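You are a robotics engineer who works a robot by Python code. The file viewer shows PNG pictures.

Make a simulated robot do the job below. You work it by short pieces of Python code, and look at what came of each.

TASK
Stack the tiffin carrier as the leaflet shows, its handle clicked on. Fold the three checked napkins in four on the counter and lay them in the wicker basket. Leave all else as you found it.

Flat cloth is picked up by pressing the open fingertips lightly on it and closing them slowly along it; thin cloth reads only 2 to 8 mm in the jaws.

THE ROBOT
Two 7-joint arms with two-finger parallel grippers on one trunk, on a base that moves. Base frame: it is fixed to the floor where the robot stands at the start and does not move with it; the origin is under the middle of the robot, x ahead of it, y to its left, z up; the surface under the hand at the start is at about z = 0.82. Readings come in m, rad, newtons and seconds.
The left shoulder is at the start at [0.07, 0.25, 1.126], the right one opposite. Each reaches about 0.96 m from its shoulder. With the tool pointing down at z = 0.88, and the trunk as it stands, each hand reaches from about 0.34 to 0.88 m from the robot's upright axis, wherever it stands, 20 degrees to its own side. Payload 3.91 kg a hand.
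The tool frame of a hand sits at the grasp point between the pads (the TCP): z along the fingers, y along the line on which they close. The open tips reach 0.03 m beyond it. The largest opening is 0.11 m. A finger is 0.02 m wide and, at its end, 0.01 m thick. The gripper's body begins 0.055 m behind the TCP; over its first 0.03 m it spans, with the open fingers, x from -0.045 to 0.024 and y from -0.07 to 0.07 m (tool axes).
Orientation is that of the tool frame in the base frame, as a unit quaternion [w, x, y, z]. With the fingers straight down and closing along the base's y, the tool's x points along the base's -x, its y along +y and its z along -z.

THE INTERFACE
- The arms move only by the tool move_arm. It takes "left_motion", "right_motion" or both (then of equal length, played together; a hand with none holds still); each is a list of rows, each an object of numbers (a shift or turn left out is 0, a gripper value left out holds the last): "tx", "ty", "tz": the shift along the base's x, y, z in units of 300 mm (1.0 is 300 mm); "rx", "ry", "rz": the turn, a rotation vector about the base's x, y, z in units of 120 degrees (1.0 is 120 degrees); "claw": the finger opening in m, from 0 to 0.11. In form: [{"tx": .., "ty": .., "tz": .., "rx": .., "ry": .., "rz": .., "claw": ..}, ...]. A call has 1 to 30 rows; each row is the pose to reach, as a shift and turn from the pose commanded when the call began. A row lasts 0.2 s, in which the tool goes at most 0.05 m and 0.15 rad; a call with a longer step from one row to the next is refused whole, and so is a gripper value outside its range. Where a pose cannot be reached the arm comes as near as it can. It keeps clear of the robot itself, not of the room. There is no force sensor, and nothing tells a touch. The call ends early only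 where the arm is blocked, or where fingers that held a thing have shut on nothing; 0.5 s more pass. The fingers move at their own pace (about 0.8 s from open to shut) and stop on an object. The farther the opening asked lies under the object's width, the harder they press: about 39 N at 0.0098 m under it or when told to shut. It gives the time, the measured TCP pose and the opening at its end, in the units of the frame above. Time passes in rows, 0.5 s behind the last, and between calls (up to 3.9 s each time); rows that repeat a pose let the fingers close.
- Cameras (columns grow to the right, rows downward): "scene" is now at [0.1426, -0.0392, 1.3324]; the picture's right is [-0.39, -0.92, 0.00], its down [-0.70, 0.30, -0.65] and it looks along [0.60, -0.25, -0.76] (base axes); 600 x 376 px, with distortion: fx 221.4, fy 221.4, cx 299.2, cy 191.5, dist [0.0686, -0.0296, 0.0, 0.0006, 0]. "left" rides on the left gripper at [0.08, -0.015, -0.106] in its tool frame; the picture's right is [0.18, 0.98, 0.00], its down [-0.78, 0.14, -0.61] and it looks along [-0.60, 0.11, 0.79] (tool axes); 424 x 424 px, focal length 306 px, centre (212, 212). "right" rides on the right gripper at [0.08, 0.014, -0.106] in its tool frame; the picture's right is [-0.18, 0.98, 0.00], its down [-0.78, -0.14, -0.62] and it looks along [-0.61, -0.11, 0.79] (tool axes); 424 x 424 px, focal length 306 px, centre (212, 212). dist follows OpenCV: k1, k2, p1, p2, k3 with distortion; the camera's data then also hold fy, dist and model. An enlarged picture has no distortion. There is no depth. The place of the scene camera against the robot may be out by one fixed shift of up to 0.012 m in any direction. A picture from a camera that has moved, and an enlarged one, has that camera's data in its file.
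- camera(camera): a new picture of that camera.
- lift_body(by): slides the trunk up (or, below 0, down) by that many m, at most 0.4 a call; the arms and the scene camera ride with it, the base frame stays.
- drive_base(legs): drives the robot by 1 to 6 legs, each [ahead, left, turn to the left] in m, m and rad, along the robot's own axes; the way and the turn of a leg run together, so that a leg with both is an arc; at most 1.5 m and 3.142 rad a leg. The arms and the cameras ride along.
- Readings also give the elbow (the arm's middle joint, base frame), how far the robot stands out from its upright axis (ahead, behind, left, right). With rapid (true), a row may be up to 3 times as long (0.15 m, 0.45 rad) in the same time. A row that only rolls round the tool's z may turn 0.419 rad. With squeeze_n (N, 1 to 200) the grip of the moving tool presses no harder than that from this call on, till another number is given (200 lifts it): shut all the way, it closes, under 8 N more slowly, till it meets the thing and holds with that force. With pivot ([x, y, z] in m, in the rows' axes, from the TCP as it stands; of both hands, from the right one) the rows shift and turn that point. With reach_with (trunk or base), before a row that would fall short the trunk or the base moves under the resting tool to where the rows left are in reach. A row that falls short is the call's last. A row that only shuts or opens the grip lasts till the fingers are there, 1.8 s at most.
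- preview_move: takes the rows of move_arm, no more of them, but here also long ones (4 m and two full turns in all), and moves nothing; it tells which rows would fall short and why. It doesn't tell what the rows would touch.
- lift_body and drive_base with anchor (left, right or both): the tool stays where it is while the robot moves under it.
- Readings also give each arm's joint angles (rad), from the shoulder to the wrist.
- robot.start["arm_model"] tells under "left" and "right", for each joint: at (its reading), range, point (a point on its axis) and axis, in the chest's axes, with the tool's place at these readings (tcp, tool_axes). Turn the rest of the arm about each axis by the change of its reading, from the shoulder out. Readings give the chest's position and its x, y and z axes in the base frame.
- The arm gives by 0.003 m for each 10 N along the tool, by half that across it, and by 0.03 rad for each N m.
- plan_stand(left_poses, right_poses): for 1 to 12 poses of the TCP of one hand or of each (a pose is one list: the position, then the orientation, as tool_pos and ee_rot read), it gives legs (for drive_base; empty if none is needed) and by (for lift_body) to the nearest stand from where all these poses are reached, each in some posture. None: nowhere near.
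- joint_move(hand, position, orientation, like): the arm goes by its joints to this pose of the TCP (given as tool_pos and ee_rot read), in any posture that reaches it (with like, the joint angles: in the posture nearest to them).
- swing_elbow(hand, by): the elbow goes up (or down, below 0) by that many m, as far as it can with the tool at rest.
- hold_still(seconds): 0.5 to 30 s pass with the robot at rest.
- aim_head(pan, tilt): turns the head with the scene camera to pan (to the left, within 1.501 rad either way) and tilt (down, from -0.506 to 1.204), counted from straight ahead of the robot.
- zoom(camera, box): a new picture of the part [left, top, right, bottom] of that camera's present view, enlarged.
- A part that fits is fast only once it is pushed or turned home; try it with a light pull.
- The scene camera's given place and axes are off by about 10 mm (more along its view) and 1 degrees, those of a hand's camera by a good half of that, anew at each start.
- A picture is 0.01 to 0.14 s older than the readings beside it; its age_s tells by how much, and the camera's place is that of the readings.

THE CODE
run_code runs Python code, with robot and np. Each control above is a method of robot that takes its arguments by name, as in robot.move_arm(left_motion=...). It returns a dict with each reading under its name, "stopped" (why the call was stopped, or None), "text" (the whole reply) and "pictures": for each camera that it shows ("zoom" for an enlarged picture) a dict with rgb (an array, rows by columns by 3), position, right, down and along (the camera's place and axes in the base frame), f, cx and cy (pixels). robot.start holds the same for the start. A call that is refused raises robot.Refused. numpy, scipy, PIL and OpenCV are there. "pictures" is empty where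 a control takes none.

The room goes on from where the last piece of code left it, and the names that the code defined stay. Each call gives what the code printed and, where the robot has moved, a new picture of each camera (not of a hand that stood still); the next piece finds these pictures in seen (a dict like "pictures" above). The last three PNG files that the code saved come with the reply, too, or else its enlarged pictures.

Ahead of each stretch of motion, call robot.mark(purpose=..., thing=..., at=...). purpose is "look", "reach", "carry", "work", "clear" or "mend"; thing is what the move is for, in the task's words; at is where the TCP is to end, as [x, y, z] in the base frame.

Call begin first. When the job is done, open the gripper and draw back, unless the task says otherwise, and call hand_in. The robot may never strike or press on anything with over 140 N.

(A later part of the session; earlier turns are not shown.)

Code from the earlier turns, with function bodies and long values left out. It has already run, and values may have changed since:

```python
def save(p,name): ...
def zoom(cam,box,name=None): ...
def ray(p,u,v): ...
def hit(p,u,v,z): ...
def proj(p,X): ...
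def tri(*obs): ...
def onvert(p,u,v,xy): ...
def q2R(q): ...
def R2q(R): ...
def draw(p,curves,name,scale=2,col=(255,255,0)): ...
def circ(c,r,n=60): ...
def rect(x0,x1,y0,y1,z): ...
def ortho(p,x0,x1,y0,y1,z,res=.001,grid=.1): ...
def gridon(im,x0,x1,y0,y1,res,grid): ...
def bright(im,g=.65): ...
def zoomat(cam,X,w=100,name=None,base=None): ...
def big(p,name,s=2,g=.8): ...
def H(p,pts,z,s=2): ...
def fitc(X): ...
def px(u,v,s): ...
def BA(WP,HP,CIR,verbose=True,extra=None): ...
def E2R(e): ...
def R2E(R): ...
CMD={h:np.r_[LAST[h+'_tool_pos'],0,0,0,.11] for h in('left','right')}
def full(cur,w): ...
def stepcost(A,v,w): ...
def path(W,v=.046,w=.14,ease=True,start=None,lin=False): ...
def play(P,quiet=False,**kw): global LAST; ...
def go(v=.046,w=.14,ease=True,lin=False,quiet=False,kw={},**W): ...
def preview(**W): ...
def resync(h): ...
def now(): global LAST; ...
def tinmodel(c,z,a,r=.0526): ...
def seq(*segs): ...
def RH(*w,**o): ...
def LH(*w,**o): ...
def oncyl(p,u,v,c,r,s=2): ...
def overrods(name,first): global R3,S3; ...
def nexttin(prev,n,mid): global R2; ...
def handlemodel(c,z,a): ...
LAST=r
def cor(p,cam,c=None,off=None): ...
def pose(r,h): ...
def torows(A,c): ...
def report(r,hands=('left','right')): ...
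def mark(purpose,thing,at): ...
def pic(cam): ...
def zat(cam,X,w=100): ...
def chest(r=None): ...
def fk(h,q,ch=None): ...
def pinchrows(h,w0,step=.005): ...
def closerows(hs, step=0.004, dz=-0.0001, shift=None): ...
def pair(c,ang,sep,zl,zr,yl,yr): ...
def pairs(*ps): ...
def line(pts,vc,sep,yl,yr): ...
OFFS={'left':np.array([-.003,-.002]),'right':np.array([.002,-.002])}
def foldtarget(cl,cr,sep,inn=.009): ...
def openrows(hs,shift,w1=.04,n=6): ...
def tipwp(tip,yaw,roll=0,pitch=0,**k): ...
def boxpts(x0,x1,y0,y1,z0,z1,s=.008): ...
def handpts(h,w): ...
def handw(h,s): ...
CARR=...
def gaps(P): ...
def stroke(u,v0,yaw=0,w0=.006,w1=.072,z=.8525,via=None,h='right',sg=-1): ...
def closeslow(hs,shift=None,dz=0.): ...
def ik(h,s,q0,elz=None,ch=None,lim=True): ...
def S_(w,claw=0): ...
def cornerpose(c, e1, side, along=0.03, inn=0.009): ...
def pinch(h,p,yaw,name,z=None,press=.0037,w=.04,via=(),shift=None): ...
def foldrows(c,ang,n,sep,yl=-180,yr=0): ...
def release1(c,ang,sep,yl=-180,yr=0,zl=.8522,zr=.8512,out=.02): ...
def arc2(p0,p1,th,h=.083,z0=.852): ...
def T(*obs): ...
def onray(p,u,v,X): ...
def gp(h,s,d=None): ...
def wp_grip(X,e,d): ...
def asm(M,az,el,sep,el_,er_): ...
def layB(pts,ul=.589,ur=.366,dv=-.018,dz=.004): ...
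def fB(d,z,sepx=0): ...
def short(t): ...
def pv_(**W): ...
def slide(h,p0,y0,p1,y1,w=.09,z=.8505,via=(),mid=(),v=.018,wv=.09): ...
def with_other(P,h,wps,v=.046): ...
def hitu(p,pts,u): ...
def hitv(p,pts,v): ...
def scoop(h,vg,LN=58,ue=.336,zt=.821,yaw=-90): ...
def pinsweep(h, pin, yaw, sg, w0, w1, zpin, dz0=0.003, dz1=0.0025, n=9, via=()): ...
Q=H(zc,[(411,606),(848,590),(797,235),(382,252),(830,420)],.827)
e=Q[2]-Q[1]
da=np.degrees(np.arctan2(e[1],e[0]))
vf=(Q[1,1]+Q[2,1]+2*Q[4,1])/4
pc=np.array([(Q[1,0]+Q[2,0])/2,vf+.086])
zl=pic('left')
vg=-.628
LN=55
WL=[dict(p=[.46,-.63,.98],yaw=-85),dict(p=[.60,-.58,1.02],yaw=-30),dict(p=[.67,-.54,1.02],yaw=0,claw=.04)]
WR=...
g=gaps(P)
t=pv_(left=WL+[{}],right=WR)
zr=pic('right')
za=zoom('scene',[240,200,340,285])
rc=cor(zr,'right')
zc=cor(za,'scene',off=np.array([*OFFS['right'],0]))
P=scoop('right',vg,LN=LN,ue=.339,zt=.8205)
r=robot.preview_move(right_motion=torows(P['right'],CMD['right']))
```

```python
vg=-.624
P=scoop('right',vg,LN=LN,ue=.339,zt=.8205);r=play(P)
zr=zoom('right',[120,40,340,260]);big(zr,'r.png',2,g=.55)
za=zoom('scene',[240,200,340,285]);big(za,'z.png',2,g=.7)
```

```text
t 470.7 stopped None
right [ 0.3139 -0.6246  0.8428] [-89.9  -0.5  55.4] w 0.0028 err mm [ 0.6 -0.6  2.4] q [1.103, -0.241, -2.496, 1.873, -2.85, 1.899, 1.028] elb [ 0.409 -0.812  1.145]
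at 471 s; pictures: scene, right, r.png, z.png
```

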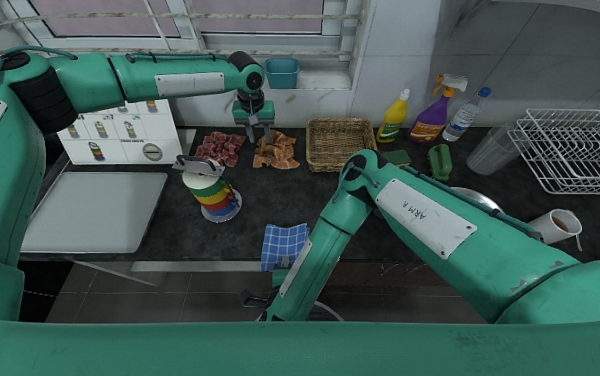

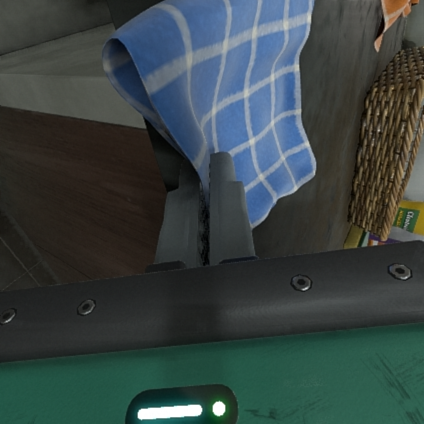

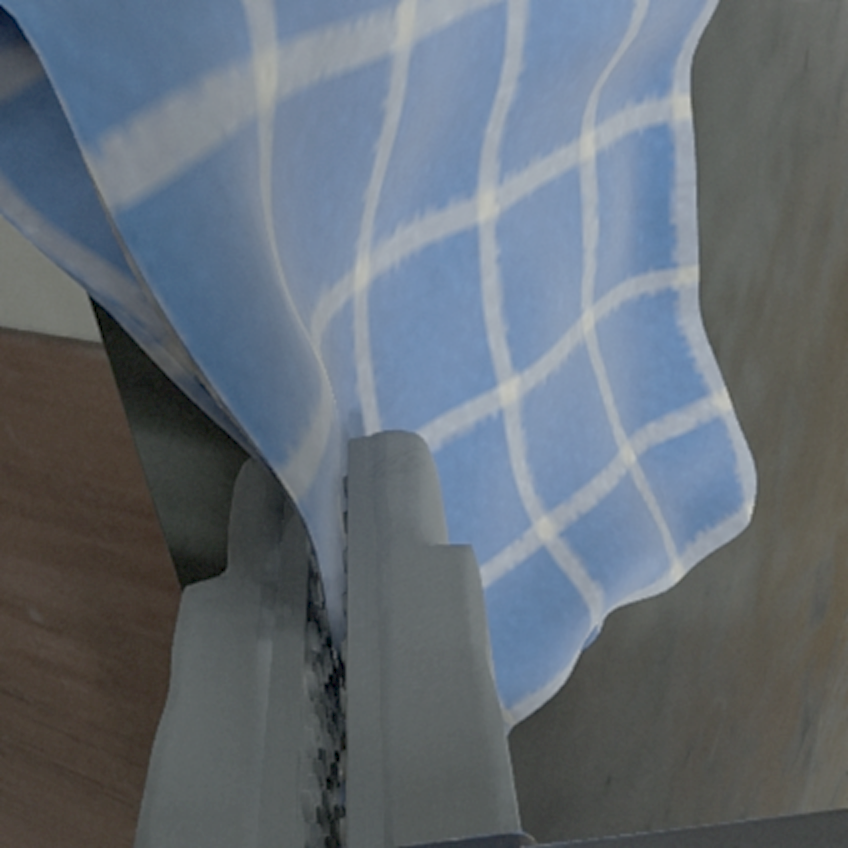

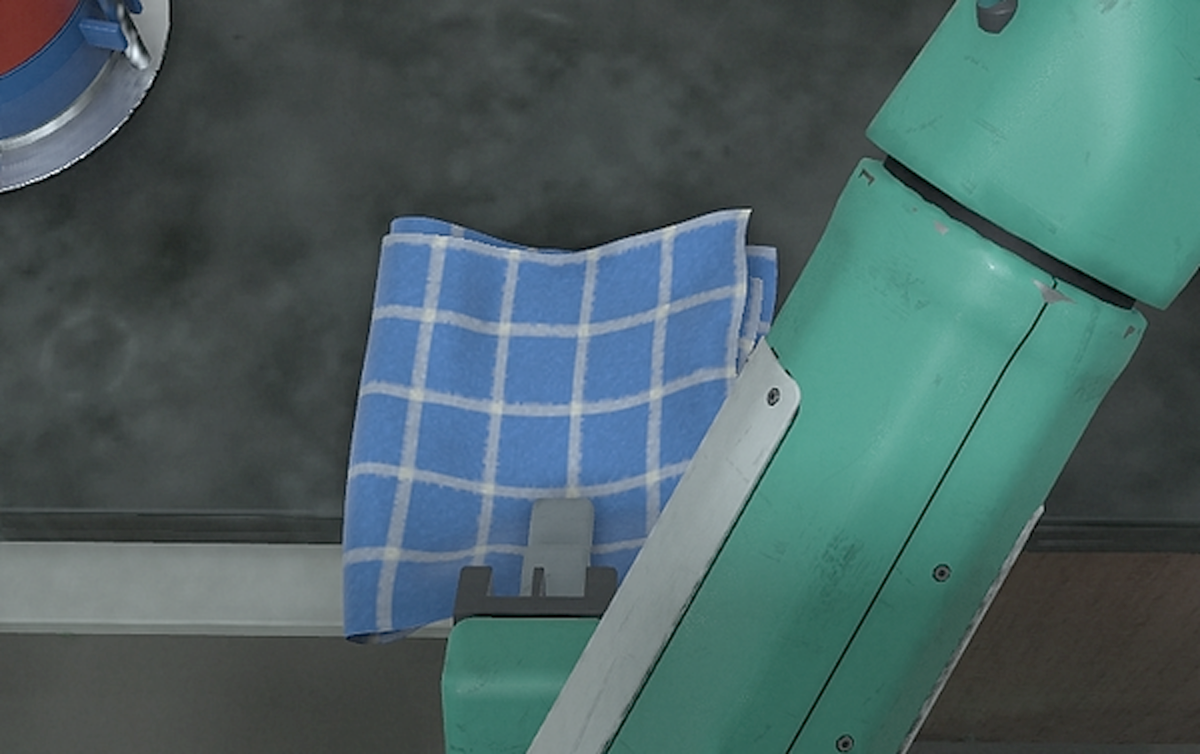

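```python
W1=[tipwp([.345,vg,.85],-90,roll=48),tipwp([.385,vg-.005,.905],-90,roll=25),tipwp([.46,-.68,.975],-65,roll=5),tipwp([.60,-.75,1.0],-25,roll=0)]
W2=[tipwp([.775,-.75,1.0],0,pitch=-5),tipwp([.78,-.75,.925],0,pitch=-6),tipwp([.78,-.85,.838],0,pitch=-8),tipwp([.78,-.90,.838],0,pitch=-8)]
print(E2R([0,-8,0])[:,2]);print(pv_(right=W1+W2))
P=path(dict(right=W1),v=.03,w=.11);g=gaps(P);assert min(g)>.025
mark('carry','blue napkin',[.776,-.85,.868]);r=play(P)
zr=pic('right');big(zr,'r.png',2,g=.55)
za=zoom('scene',[280,110,400,215]);big(za,'z.png',2,g=.7)
```

```text
[ 0.1392  0.     -0.9903]
OK
gap hands 0.074 (row 12/18), to carrier 0.096
t 475.8 stopped None
right [ 0.6002 -0.7507  1.0291] [-24.7  -0.1  -0.1] w 0.0025 err mm [ 0.2 -0.7 -0.9] q [1.66, 0.408, -1.986, 1.62, -1.51, 1.189, -1.525] elb [ 0.445 -1.061  1.359]
at 476 s; pictures: scene, right, r.png, z.png
```

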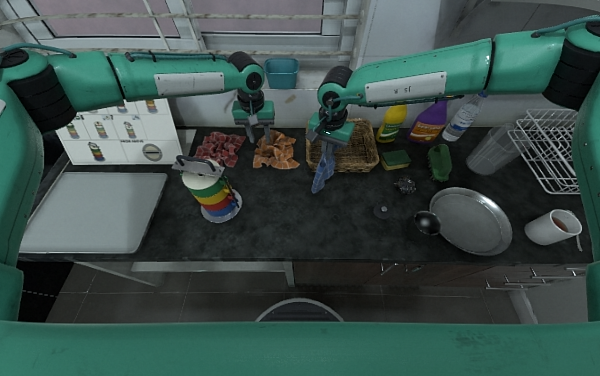

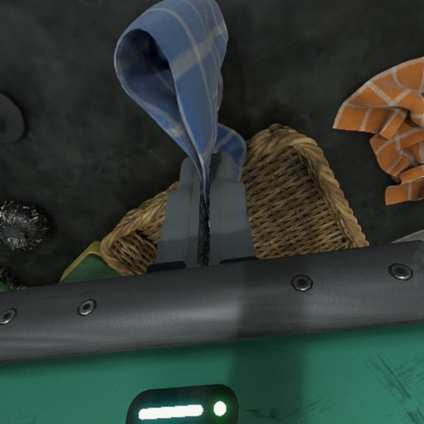

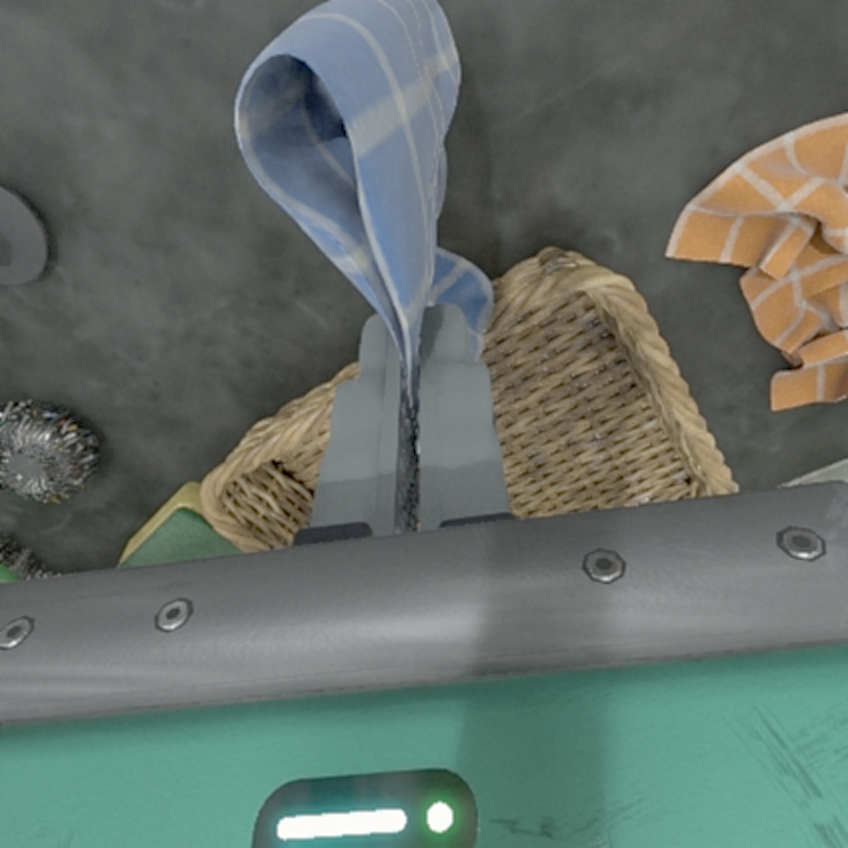

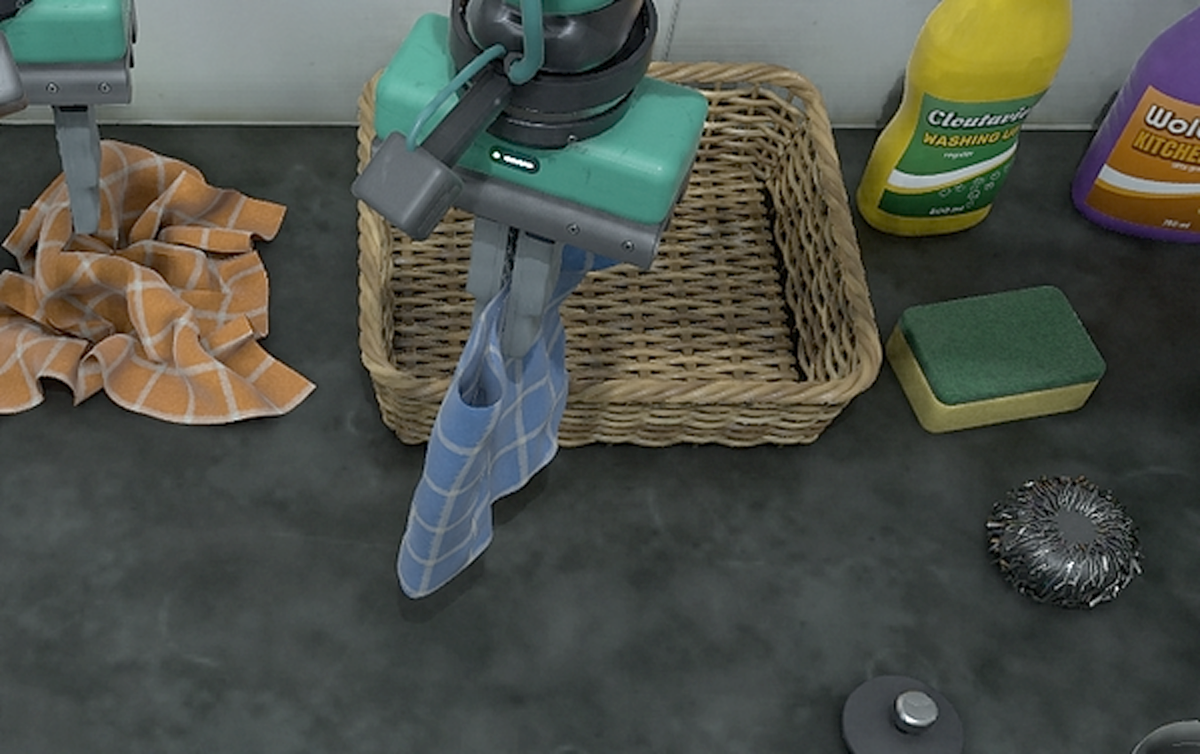

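```python
for pt in (0,-2,-4):
    print(pt,pv_(right=[tipwp([.72,-.755,1.015],-5,pitch=pt),tipwp([.782,-.75,1.0],0,pitch=pt),tipwp([.782,-.75,.925],0,pitch=pt),tipwp([.782,-.85,.838],0,pitch=pt),tipwp([.782,-.90,.838],0,pitch=pt)]))
ps=pic('scene');sc=cor(za,'scene',off=np.array([*OFFS['right'],0]))
print(H(sc,[(395,350),(797,378),(770,190)],.828).round(3),H(sc,[(375,350),(865,370),(800,78),(372,85),(600,392)],.885).round(3))
```

```text
0 OK
-2 OK
-4 OK
[[ 0.734 -0.716  0.828]
 [ 0.713 -0.936  0.828]
 [ 0.856 -0.943  0.828]] [[ 0.686 -0.702  0.885]
 [ 0.672 -0.95   0.885]
 [ 0.887 -0.952  0.885]
 [ 0.883 -0.705  0.885]
 [ 0.658 -0.814  0.885]]
at 477 s; pictures: scene
```

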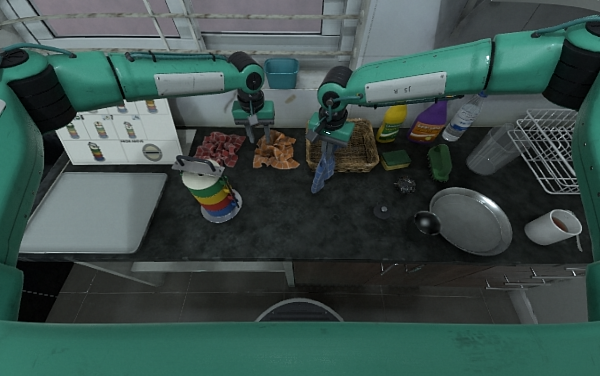

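```python
def basketlay(d,zf=.828,u=.776,vL=-.752,yaw=0):
    Lh=.145-d
    return [tipwp([.71,-.752,zf+Lh+.09],yaw-6),tipwp([u,vL+.01,zf+Lh+.065],yaw),tipwp([u,vL+.01,zf+Lh+.012],yaw,roll=2),tipwp([u,vL-.02,zf+Lh-.015],yaw,roll=6),tipwp([u,vL-.62*Lh,zf+.45*Lh],yaw,roll=10),tipwp([u,vL-Lh,zf+.014],yaw,roll=12)]
W=basketlay(.05)
print(pv_(right=W))
P=seq(RH(*W[:3],v=.035,ease=False),RH(*W[3:],v=.018));g=gaps(P);assert min(g)>.025
r=play(P)
zr=pic('right');big(zr,'r.png',2,g=.55)
za=zoom('scene',[295,105,395,185]);big(za,'z.png',2,g=.7)
```

```text
OK
gap hands 0.080 (row 1/17), to carrier 0.096
t 480.9 stopped None
right [ 0.7771 -0.853   0.8723] [ 0.2 -0.3 12.2] w 0.0028 err mm [1.1 0.3 1. ] q [1.244, 0.229, -1.744, 0.555, -1.312, 1.1, -2.892] elb [ 0.444 -0.99   1.205]
at 481 s; pictures: scene, right, r.png, z.png
```

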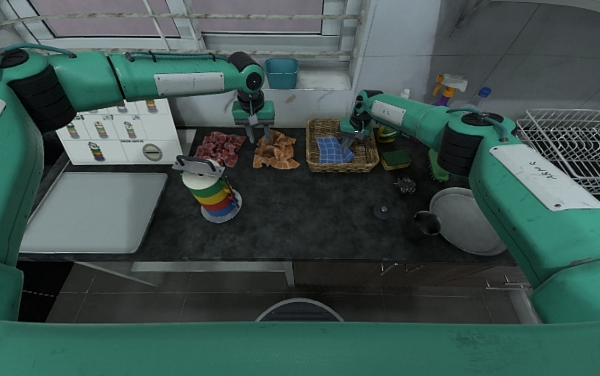

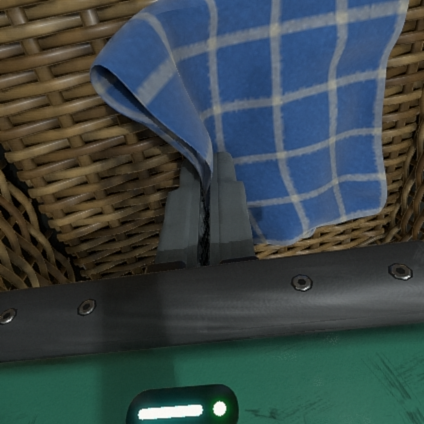

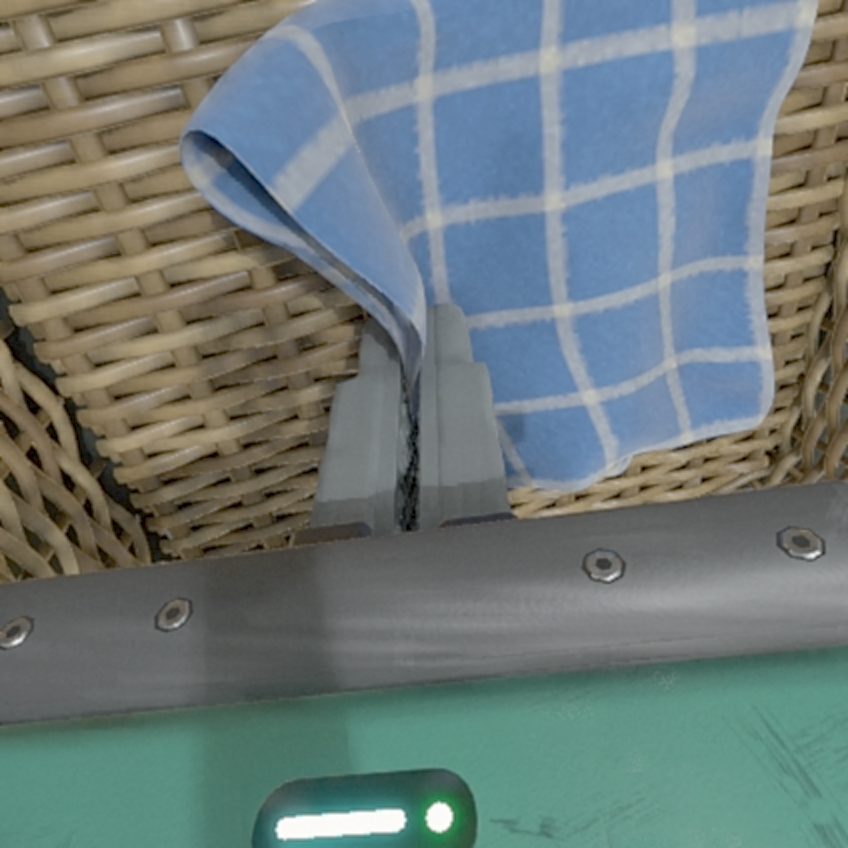

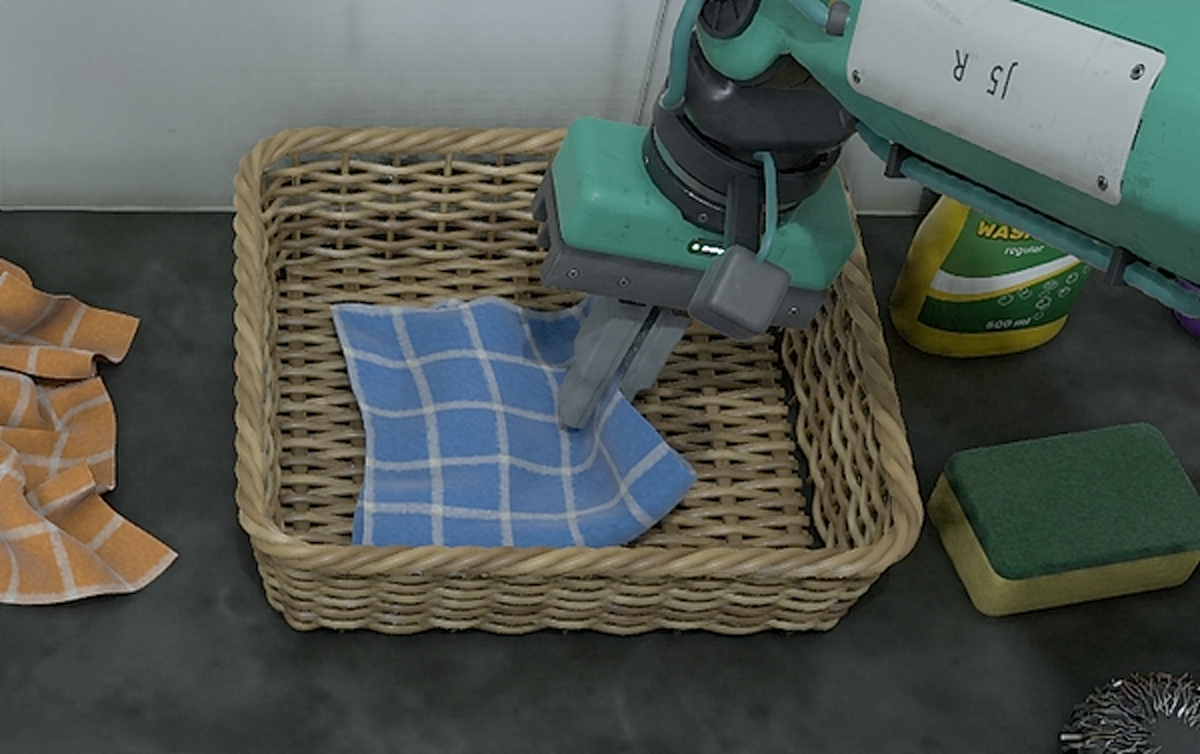

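```python
def basketrel(d,zf=.828,u=.776,vL=-.752):
    v0=vL-(.145-d)
    return seq(RH(tipwp([u,v0-.002,zf+.015],0,roll=11,claw=.02),one=True),RH(tipwp([u,v0-.005,zf+.014],0,roll=10),one=True),
               RH(tipwp([u,v0-.6*d,zf+.012],0,roll=4),tipwp([u,v0-d-.008,zf+.012],0,roll=0),v=.012,ease=False),RH(dict(d=[-.002,0,.05]),dict(p=[.72,-.87,1.0]),v=.035))
P=basketrel(.05);t=robot.preview_move(right_motion=torows(P['right'],CMD['right']))['text'];print(short(t));assert short(t)=='OK'
mark('clear','blue napkin',[.72,-.87,1.0]);r=play(P)
zr=pic('right');big(zr,'r.png',2,g=.55)
za=zoom('scene',[295,105,395,185]);big(za,'z.png',2,g=.7)
zl=zoom('left',[60,50,300,290]);big(zl,'l.png',2,g=.5)
```

```text
OK
t 483.7 stopped None
right [ 0.7194 -0.8714  0.9999] [ 0.  -0.3  0.1] w 0.0196 err mm [-0.6 -1.4 -0.1] q [1.55, 0.473, -1.929, 1.201, -1.457, 1.215, -2.428] elb [ 0.436 -1.084  1.318]
at 484 s; pictures: scene, right, r.png, z.png, l.png
```

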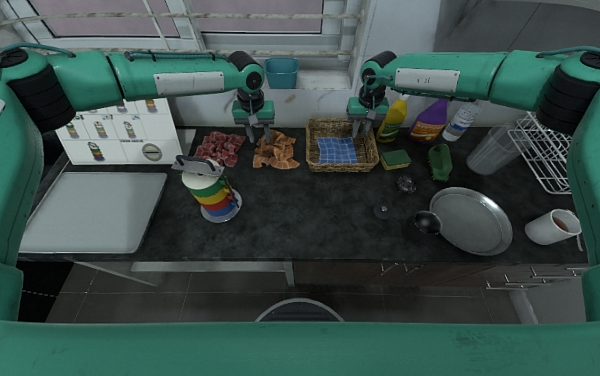

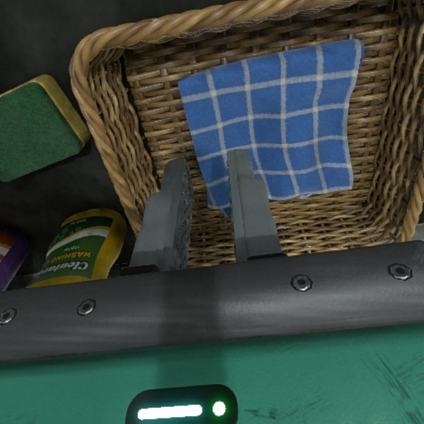

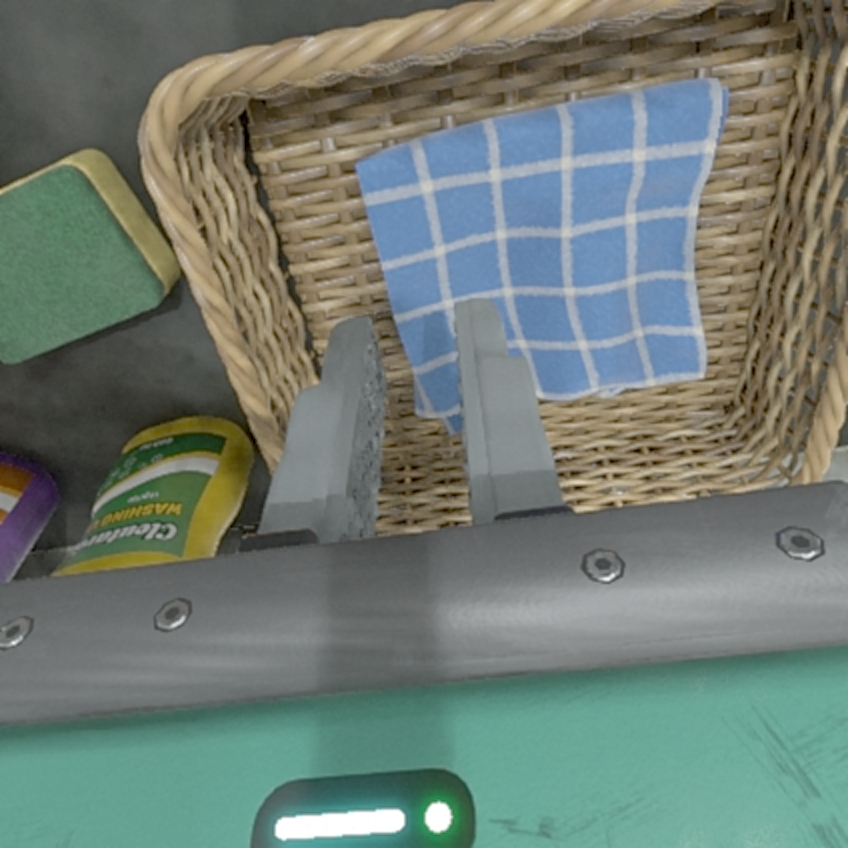

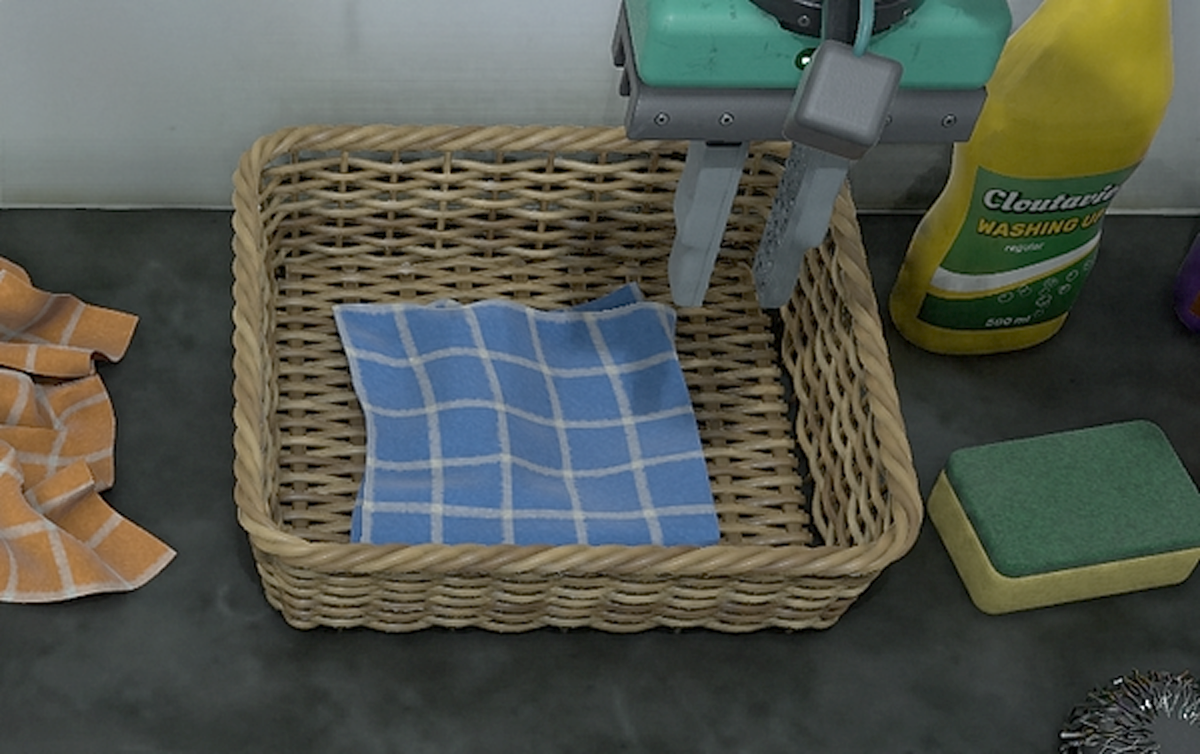

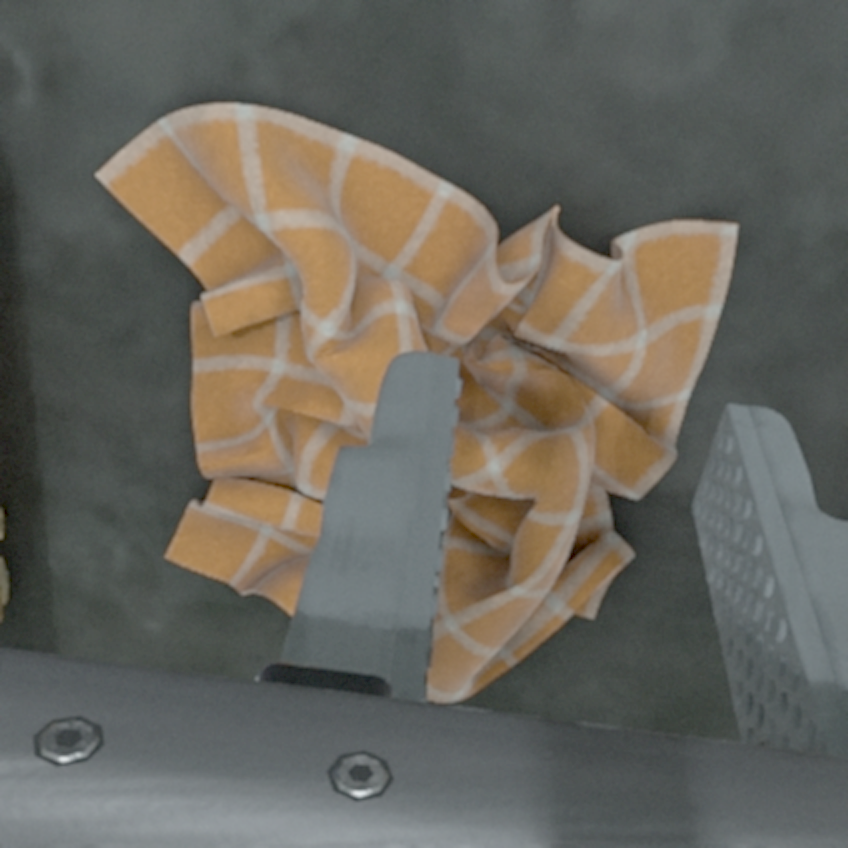

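```python
za=zat('scene',[.73,-.58,.83],62);big(za,'z.png',2,g=.7)
zl=zoom('left',[185,80,295,190]);big(zl,'l.png',2,g=.5)
```

```text
at 484 s; pictures: z.png, l.png
```

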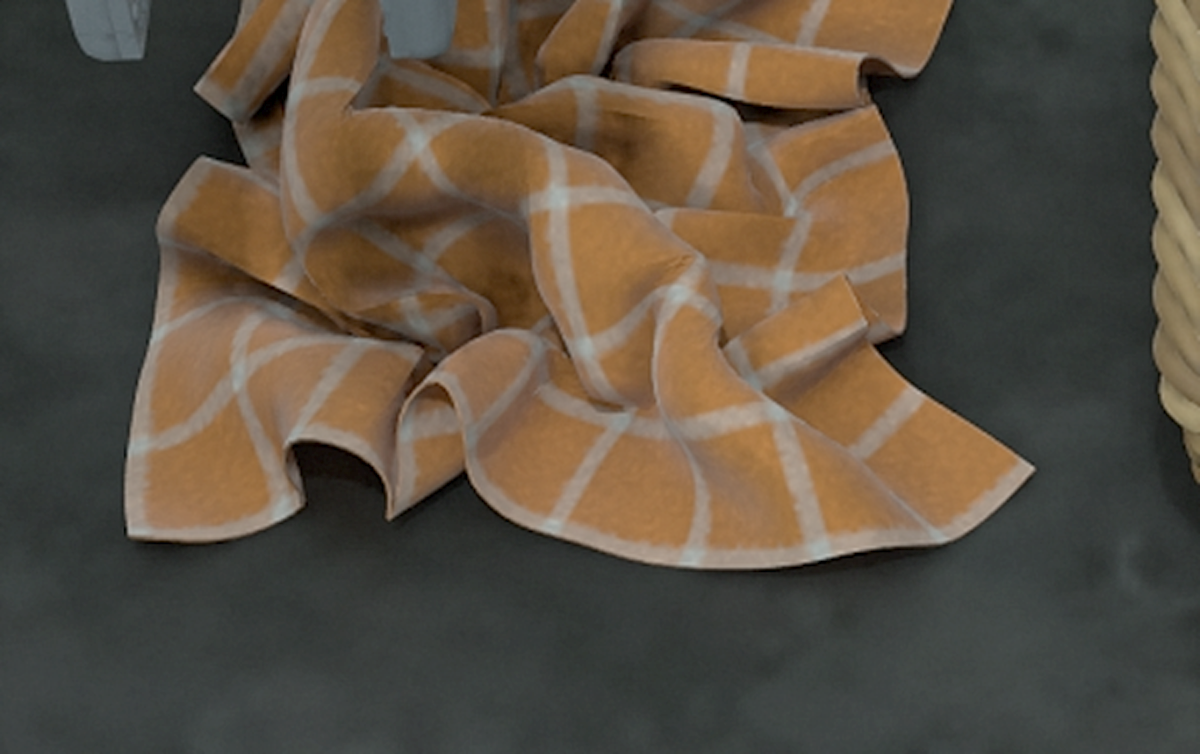

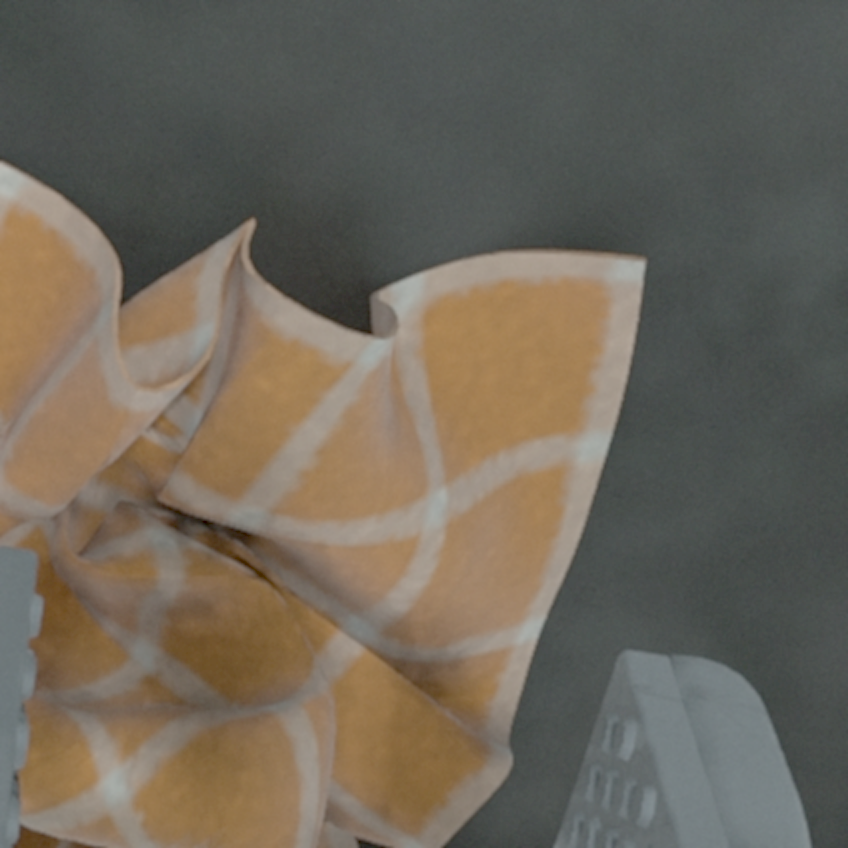

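```python
lc=cor(zl,'left');zc=cor(za,'scene',off=np.array([*OFFS['left'],0]))
print('corner',T((lc,645,260),(zc,128,538)),'\ns1',T((lc,410,278),(zc,285,517)),'\narch',T((lc,380,338),(zc,296,440)),'\nvalley',T((lc,254,218),(zc,390,519)),'\nside',T((lc,608,447),(zc,133,447)))
def segd(A,B,X):
    d=B-A;t=np.clip((X-A)@d/(d@d),0,1);return np.linalg.norm(X-(A+t[:,None]*d),axis=1).min()
def armgap(h,A,step=2):
    q=np.array(LAST[h+'_joint angles']);out=[]
    for s in list(A[::step])+[A[-1]]:
        q,err,pts=ik(h,s,q);out.append((min(segd(pts[1],pts[3],CARR)-.06,segd(pts[3],pts[5],CARR)-.045),pts[3],err))
    k=int(np.argmin([o[0] for o in out]));print('arm-carrier gap %.3f'%out[k][0],'elbow',out[k][1].round(3),'last elbow',out[-1][1].round(3),'maxerr %.4f'%max(o[2] for o in out));return out[k][0]
P=path(dict(left=[dict(p=[.71,-.52,.85],yaw=0)]));gaps(P);armgap('left',P['left']);print(CARR.min(0),CARR.max(0))
```

```text
corner (array([ 0.6847, -0.4884,  0.8308]), array([0.0009, 0.0009])) 
s1 (array([ 0.6952, -0.5175,  0.8237]), array([0.0014, 0.0014])) 
arch (array([ 0.6947, -0.5234,  0.8489]), array([0.0015, 0.0015])) 
valley (array([ 0.6889, -0.5403,  0.8307]), array([0.0014, 0.0014])) 
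side (array([ 0.7132, -0.4847,  0.8245]), array([0.0014, 0.0014]))
gap hands 0.204 (row 0/6), to carrier 0.078
arm-carrier gap 0.020 elbow [ 0.443 -0.328  1.211] last elbow [ 0.443 -0.328  1.211] maxerr 0.0000
[ 0.4765 -0.4606  0.82  ] [ 0.588  -0.3234  1.07  ]
at 484 s; pictures: none, as the robot has not moved
```

```python
r=robot.swing_elbow(hand='left',by=.10);LAST=r;report(r,('left',))
c0=np.array([.6847,-.4884]);e=np.array([.6952,-.5175])-c0;e/=np.linalg.norm(e);e=np.array([.2,-.98]);n=np.array([.98,.2])
w=.028;p=c0+e*(.013+w/2)+n*.0115;yaw=np.degrees(np.arctan2(e[1],e[0]))+90;print(p,yaw)
P=path(dict(left=[dict(p=[*p,.90],yaw=yaw,claw=w)]),v=.035);g=gaps(P);ga=armgap('left',path(dict(left=[dict(p=[*p,.85],yaw=yaw)]))['left']);assert ga>.03
mark('reach','orange napkin',[*p,.853]);r=play(P)
zl=zoom('left',[110,60,330,280]);big(zl,'l.png',2,g=.5)
lc=cor(zl,'left');R=E2R(CMD['left'][3:6])
print([ (proj(lc,np.array([*p,.823])+R@[x,y,0])*2).round(0).tolist() for y in (w/2+.01,w/2,-w/2,-w/2-.01) for x in (.01,-.01)])
```

```text
t 484.9 stopped None
left [ 0.6701 -0.5427  1.0206] [ 0.   0.1 -0.2] w 0.0403 err mm [ 0.1 -2.7  0.6] q [1.833, 0.286, -2.351, 1.389, 2.021, -0.956, 0.855] elb [ 0.449 -0.32   1.419]
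[ 0.7014 -0.5126] 11.534620653644723
gap hands 0.206 (row 0/6), to carrier 0.085
arm-carrier gap 0.050 elbow [ 0.465 -0.356  1.278] last elbow [ 0.465 -0.356  1.278] maxerr 0.0000
t 487.1 stopped None
left [ 0.7015 -0.5127  0.8999] [11.5  0.2 -0.1] w 0.0291 err mm [ 0.2 -0.2 -0.1] q [1.499, 0.305, -2.173, 1.105, 1.815, -0.984, 0.946] elb [ 0.455 -0.315  1.294]
[[[582.0, 266.0]], [[551.0, 369.0]], [[526.0, 256.0]], [[498.0, 360.0]], [[364.0, 227.0]], [[345.0, 335.0]], [[304.0, 216.0]], [[289.0, 325.0]]]
at 487 s; pictures: scene, left, l.png
```

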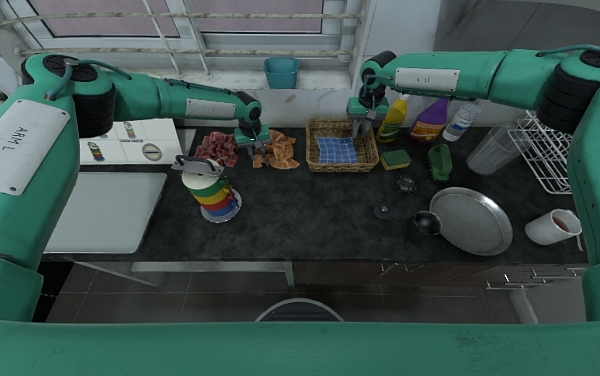

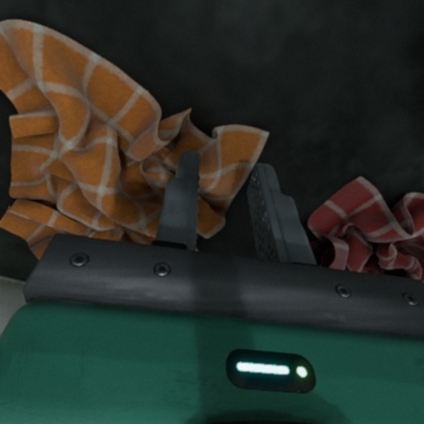

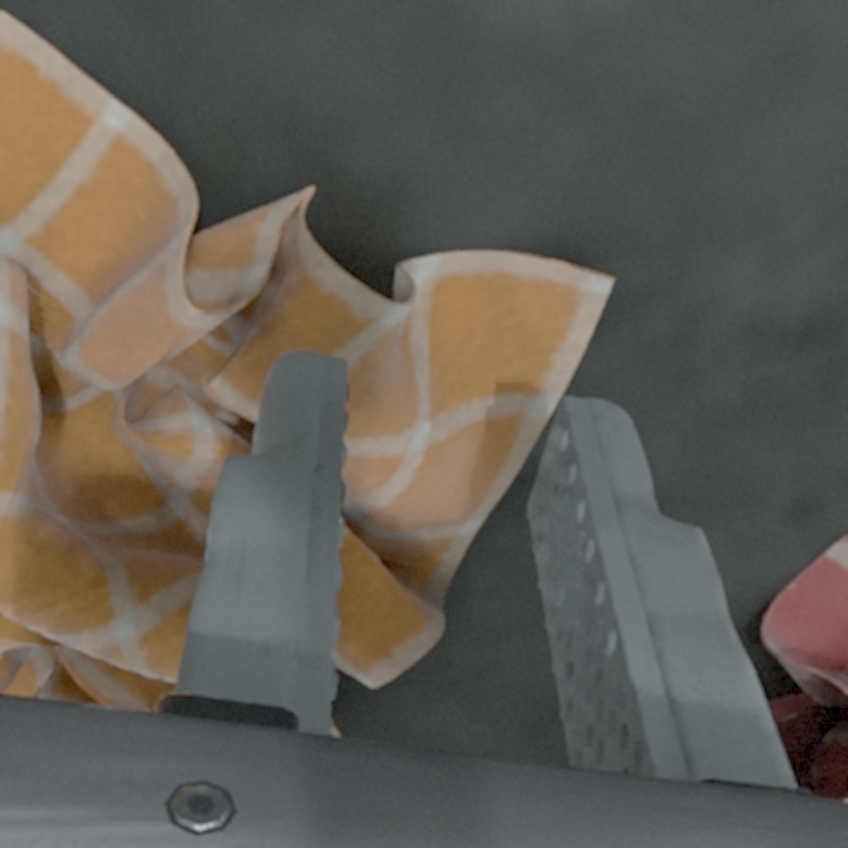

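```python
e3=np.array([*e,0])
P=seq(LH(dict(z=.872),v=.016,ease=False),LH(dict(z=.8505),v=.008,ease=False));r=play(P)
r=play(closeslow(['left'],shift=dict(left=e3*.012)))
zl=zoom('left',[110,60,330,280]);big(zl,'l.png',2,g=.5)
za=zat('scene',[.73,-.58,.83],62);big(za,'z.png',2,g=.7)
```

```text
t 488.8 stopped None
left [ 0.7021 -0.5131  0.8528] [11.4  0.2 -0.3] w 0.028 err mm [ 0.7 -0.6  2.3] q [1.408, 0.264, -2.178, 0.995, 1.82, -0.939, 0.897] elb [ 0.454 -0.33   1.259]
t 490.4 stopped None
left [ 0.7044 -0.5251  0.853 ] [11.5  0.4 -0.2] w 0.0014 err mm [ 0.6 -0.7  2.5] q [1.401, 0.237, -2.168, 0.969, 1.82, -0.953, 0.901] elb [ 0.455 -0.341  1.256]
at 490 s; pictures: scene, left, l.png, z.png
```

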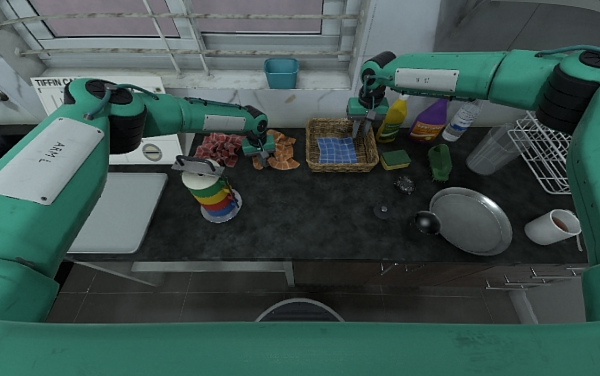

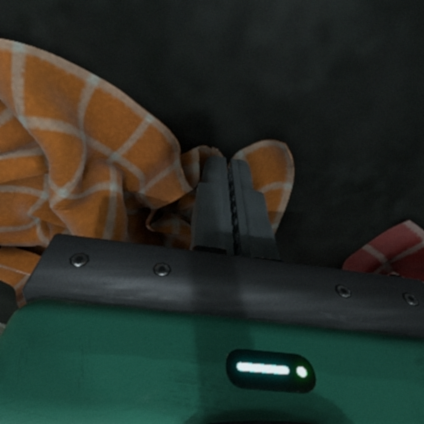

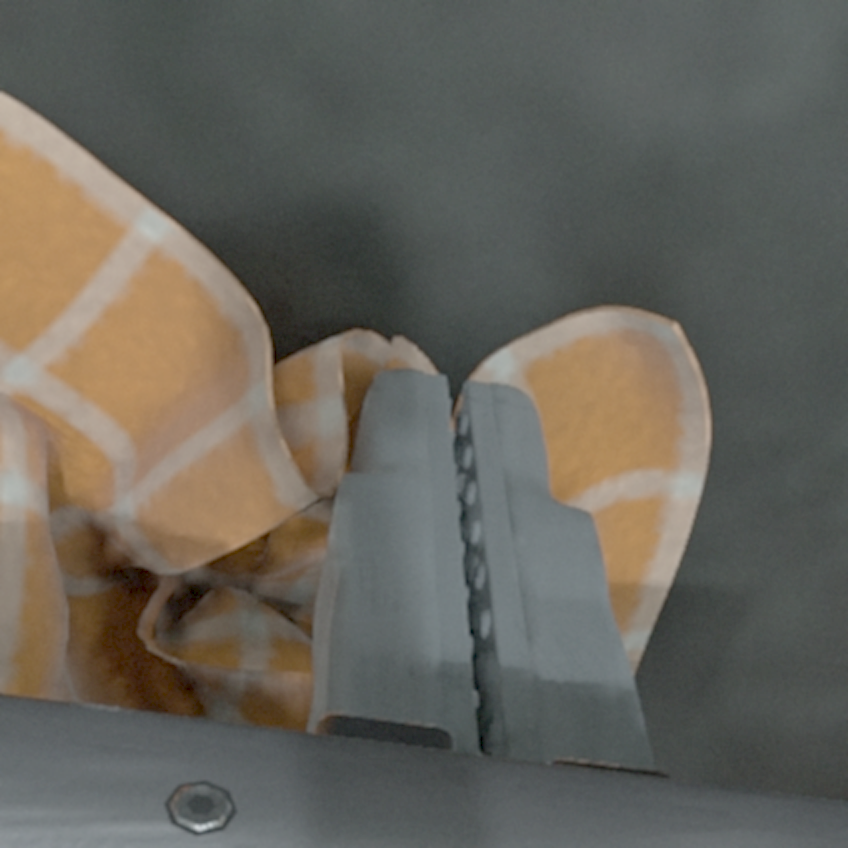

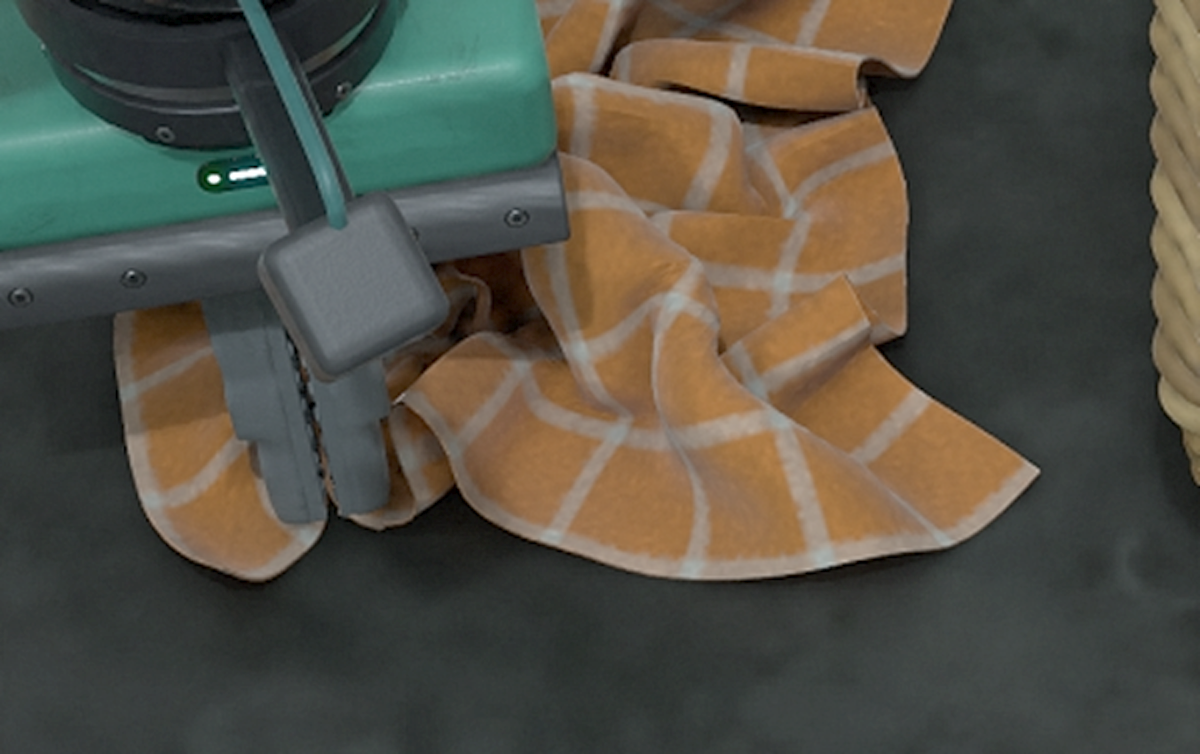

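```python
mark('work','orange napkin',[.70,-.485,.92])
P=path(dict(left=[dict(d=[0,.002,.02]),dict(p=[.70,-.487,.92],yaw=8)]),v=.025);gaps(P);armgap('left',P['left']);r=play(P)
zl=zoom('left',[60,20,340,300]);big(zl,'l.png',2,g=.5)
za=zat('scene',[.73,-.57,.84],70);big(za,'z.png',2,g=.7)
```

```text
gap hands 0.228 (row 0/5), to carrier 0.063
arm-carrier gap 0.049 elbow [ 0.458 -0.339  1.261] last elbow [ 0.452 -0.293  1.306] maxerr 0.0000
t 491.9 stopped None
left [ 0.7004 -0.4876  0.9211] [ 7.7  0.2 -0.3] w 0.0014 err mm [ 0.4 -0.6  1.1] q [1.539, 0.37, -2.168, 1.166, 1.812, -0.998, 0.867] elb [ 0.449 -0.29   1.309]
at 492 s; pictures: scene, left, l.png, z.png
```

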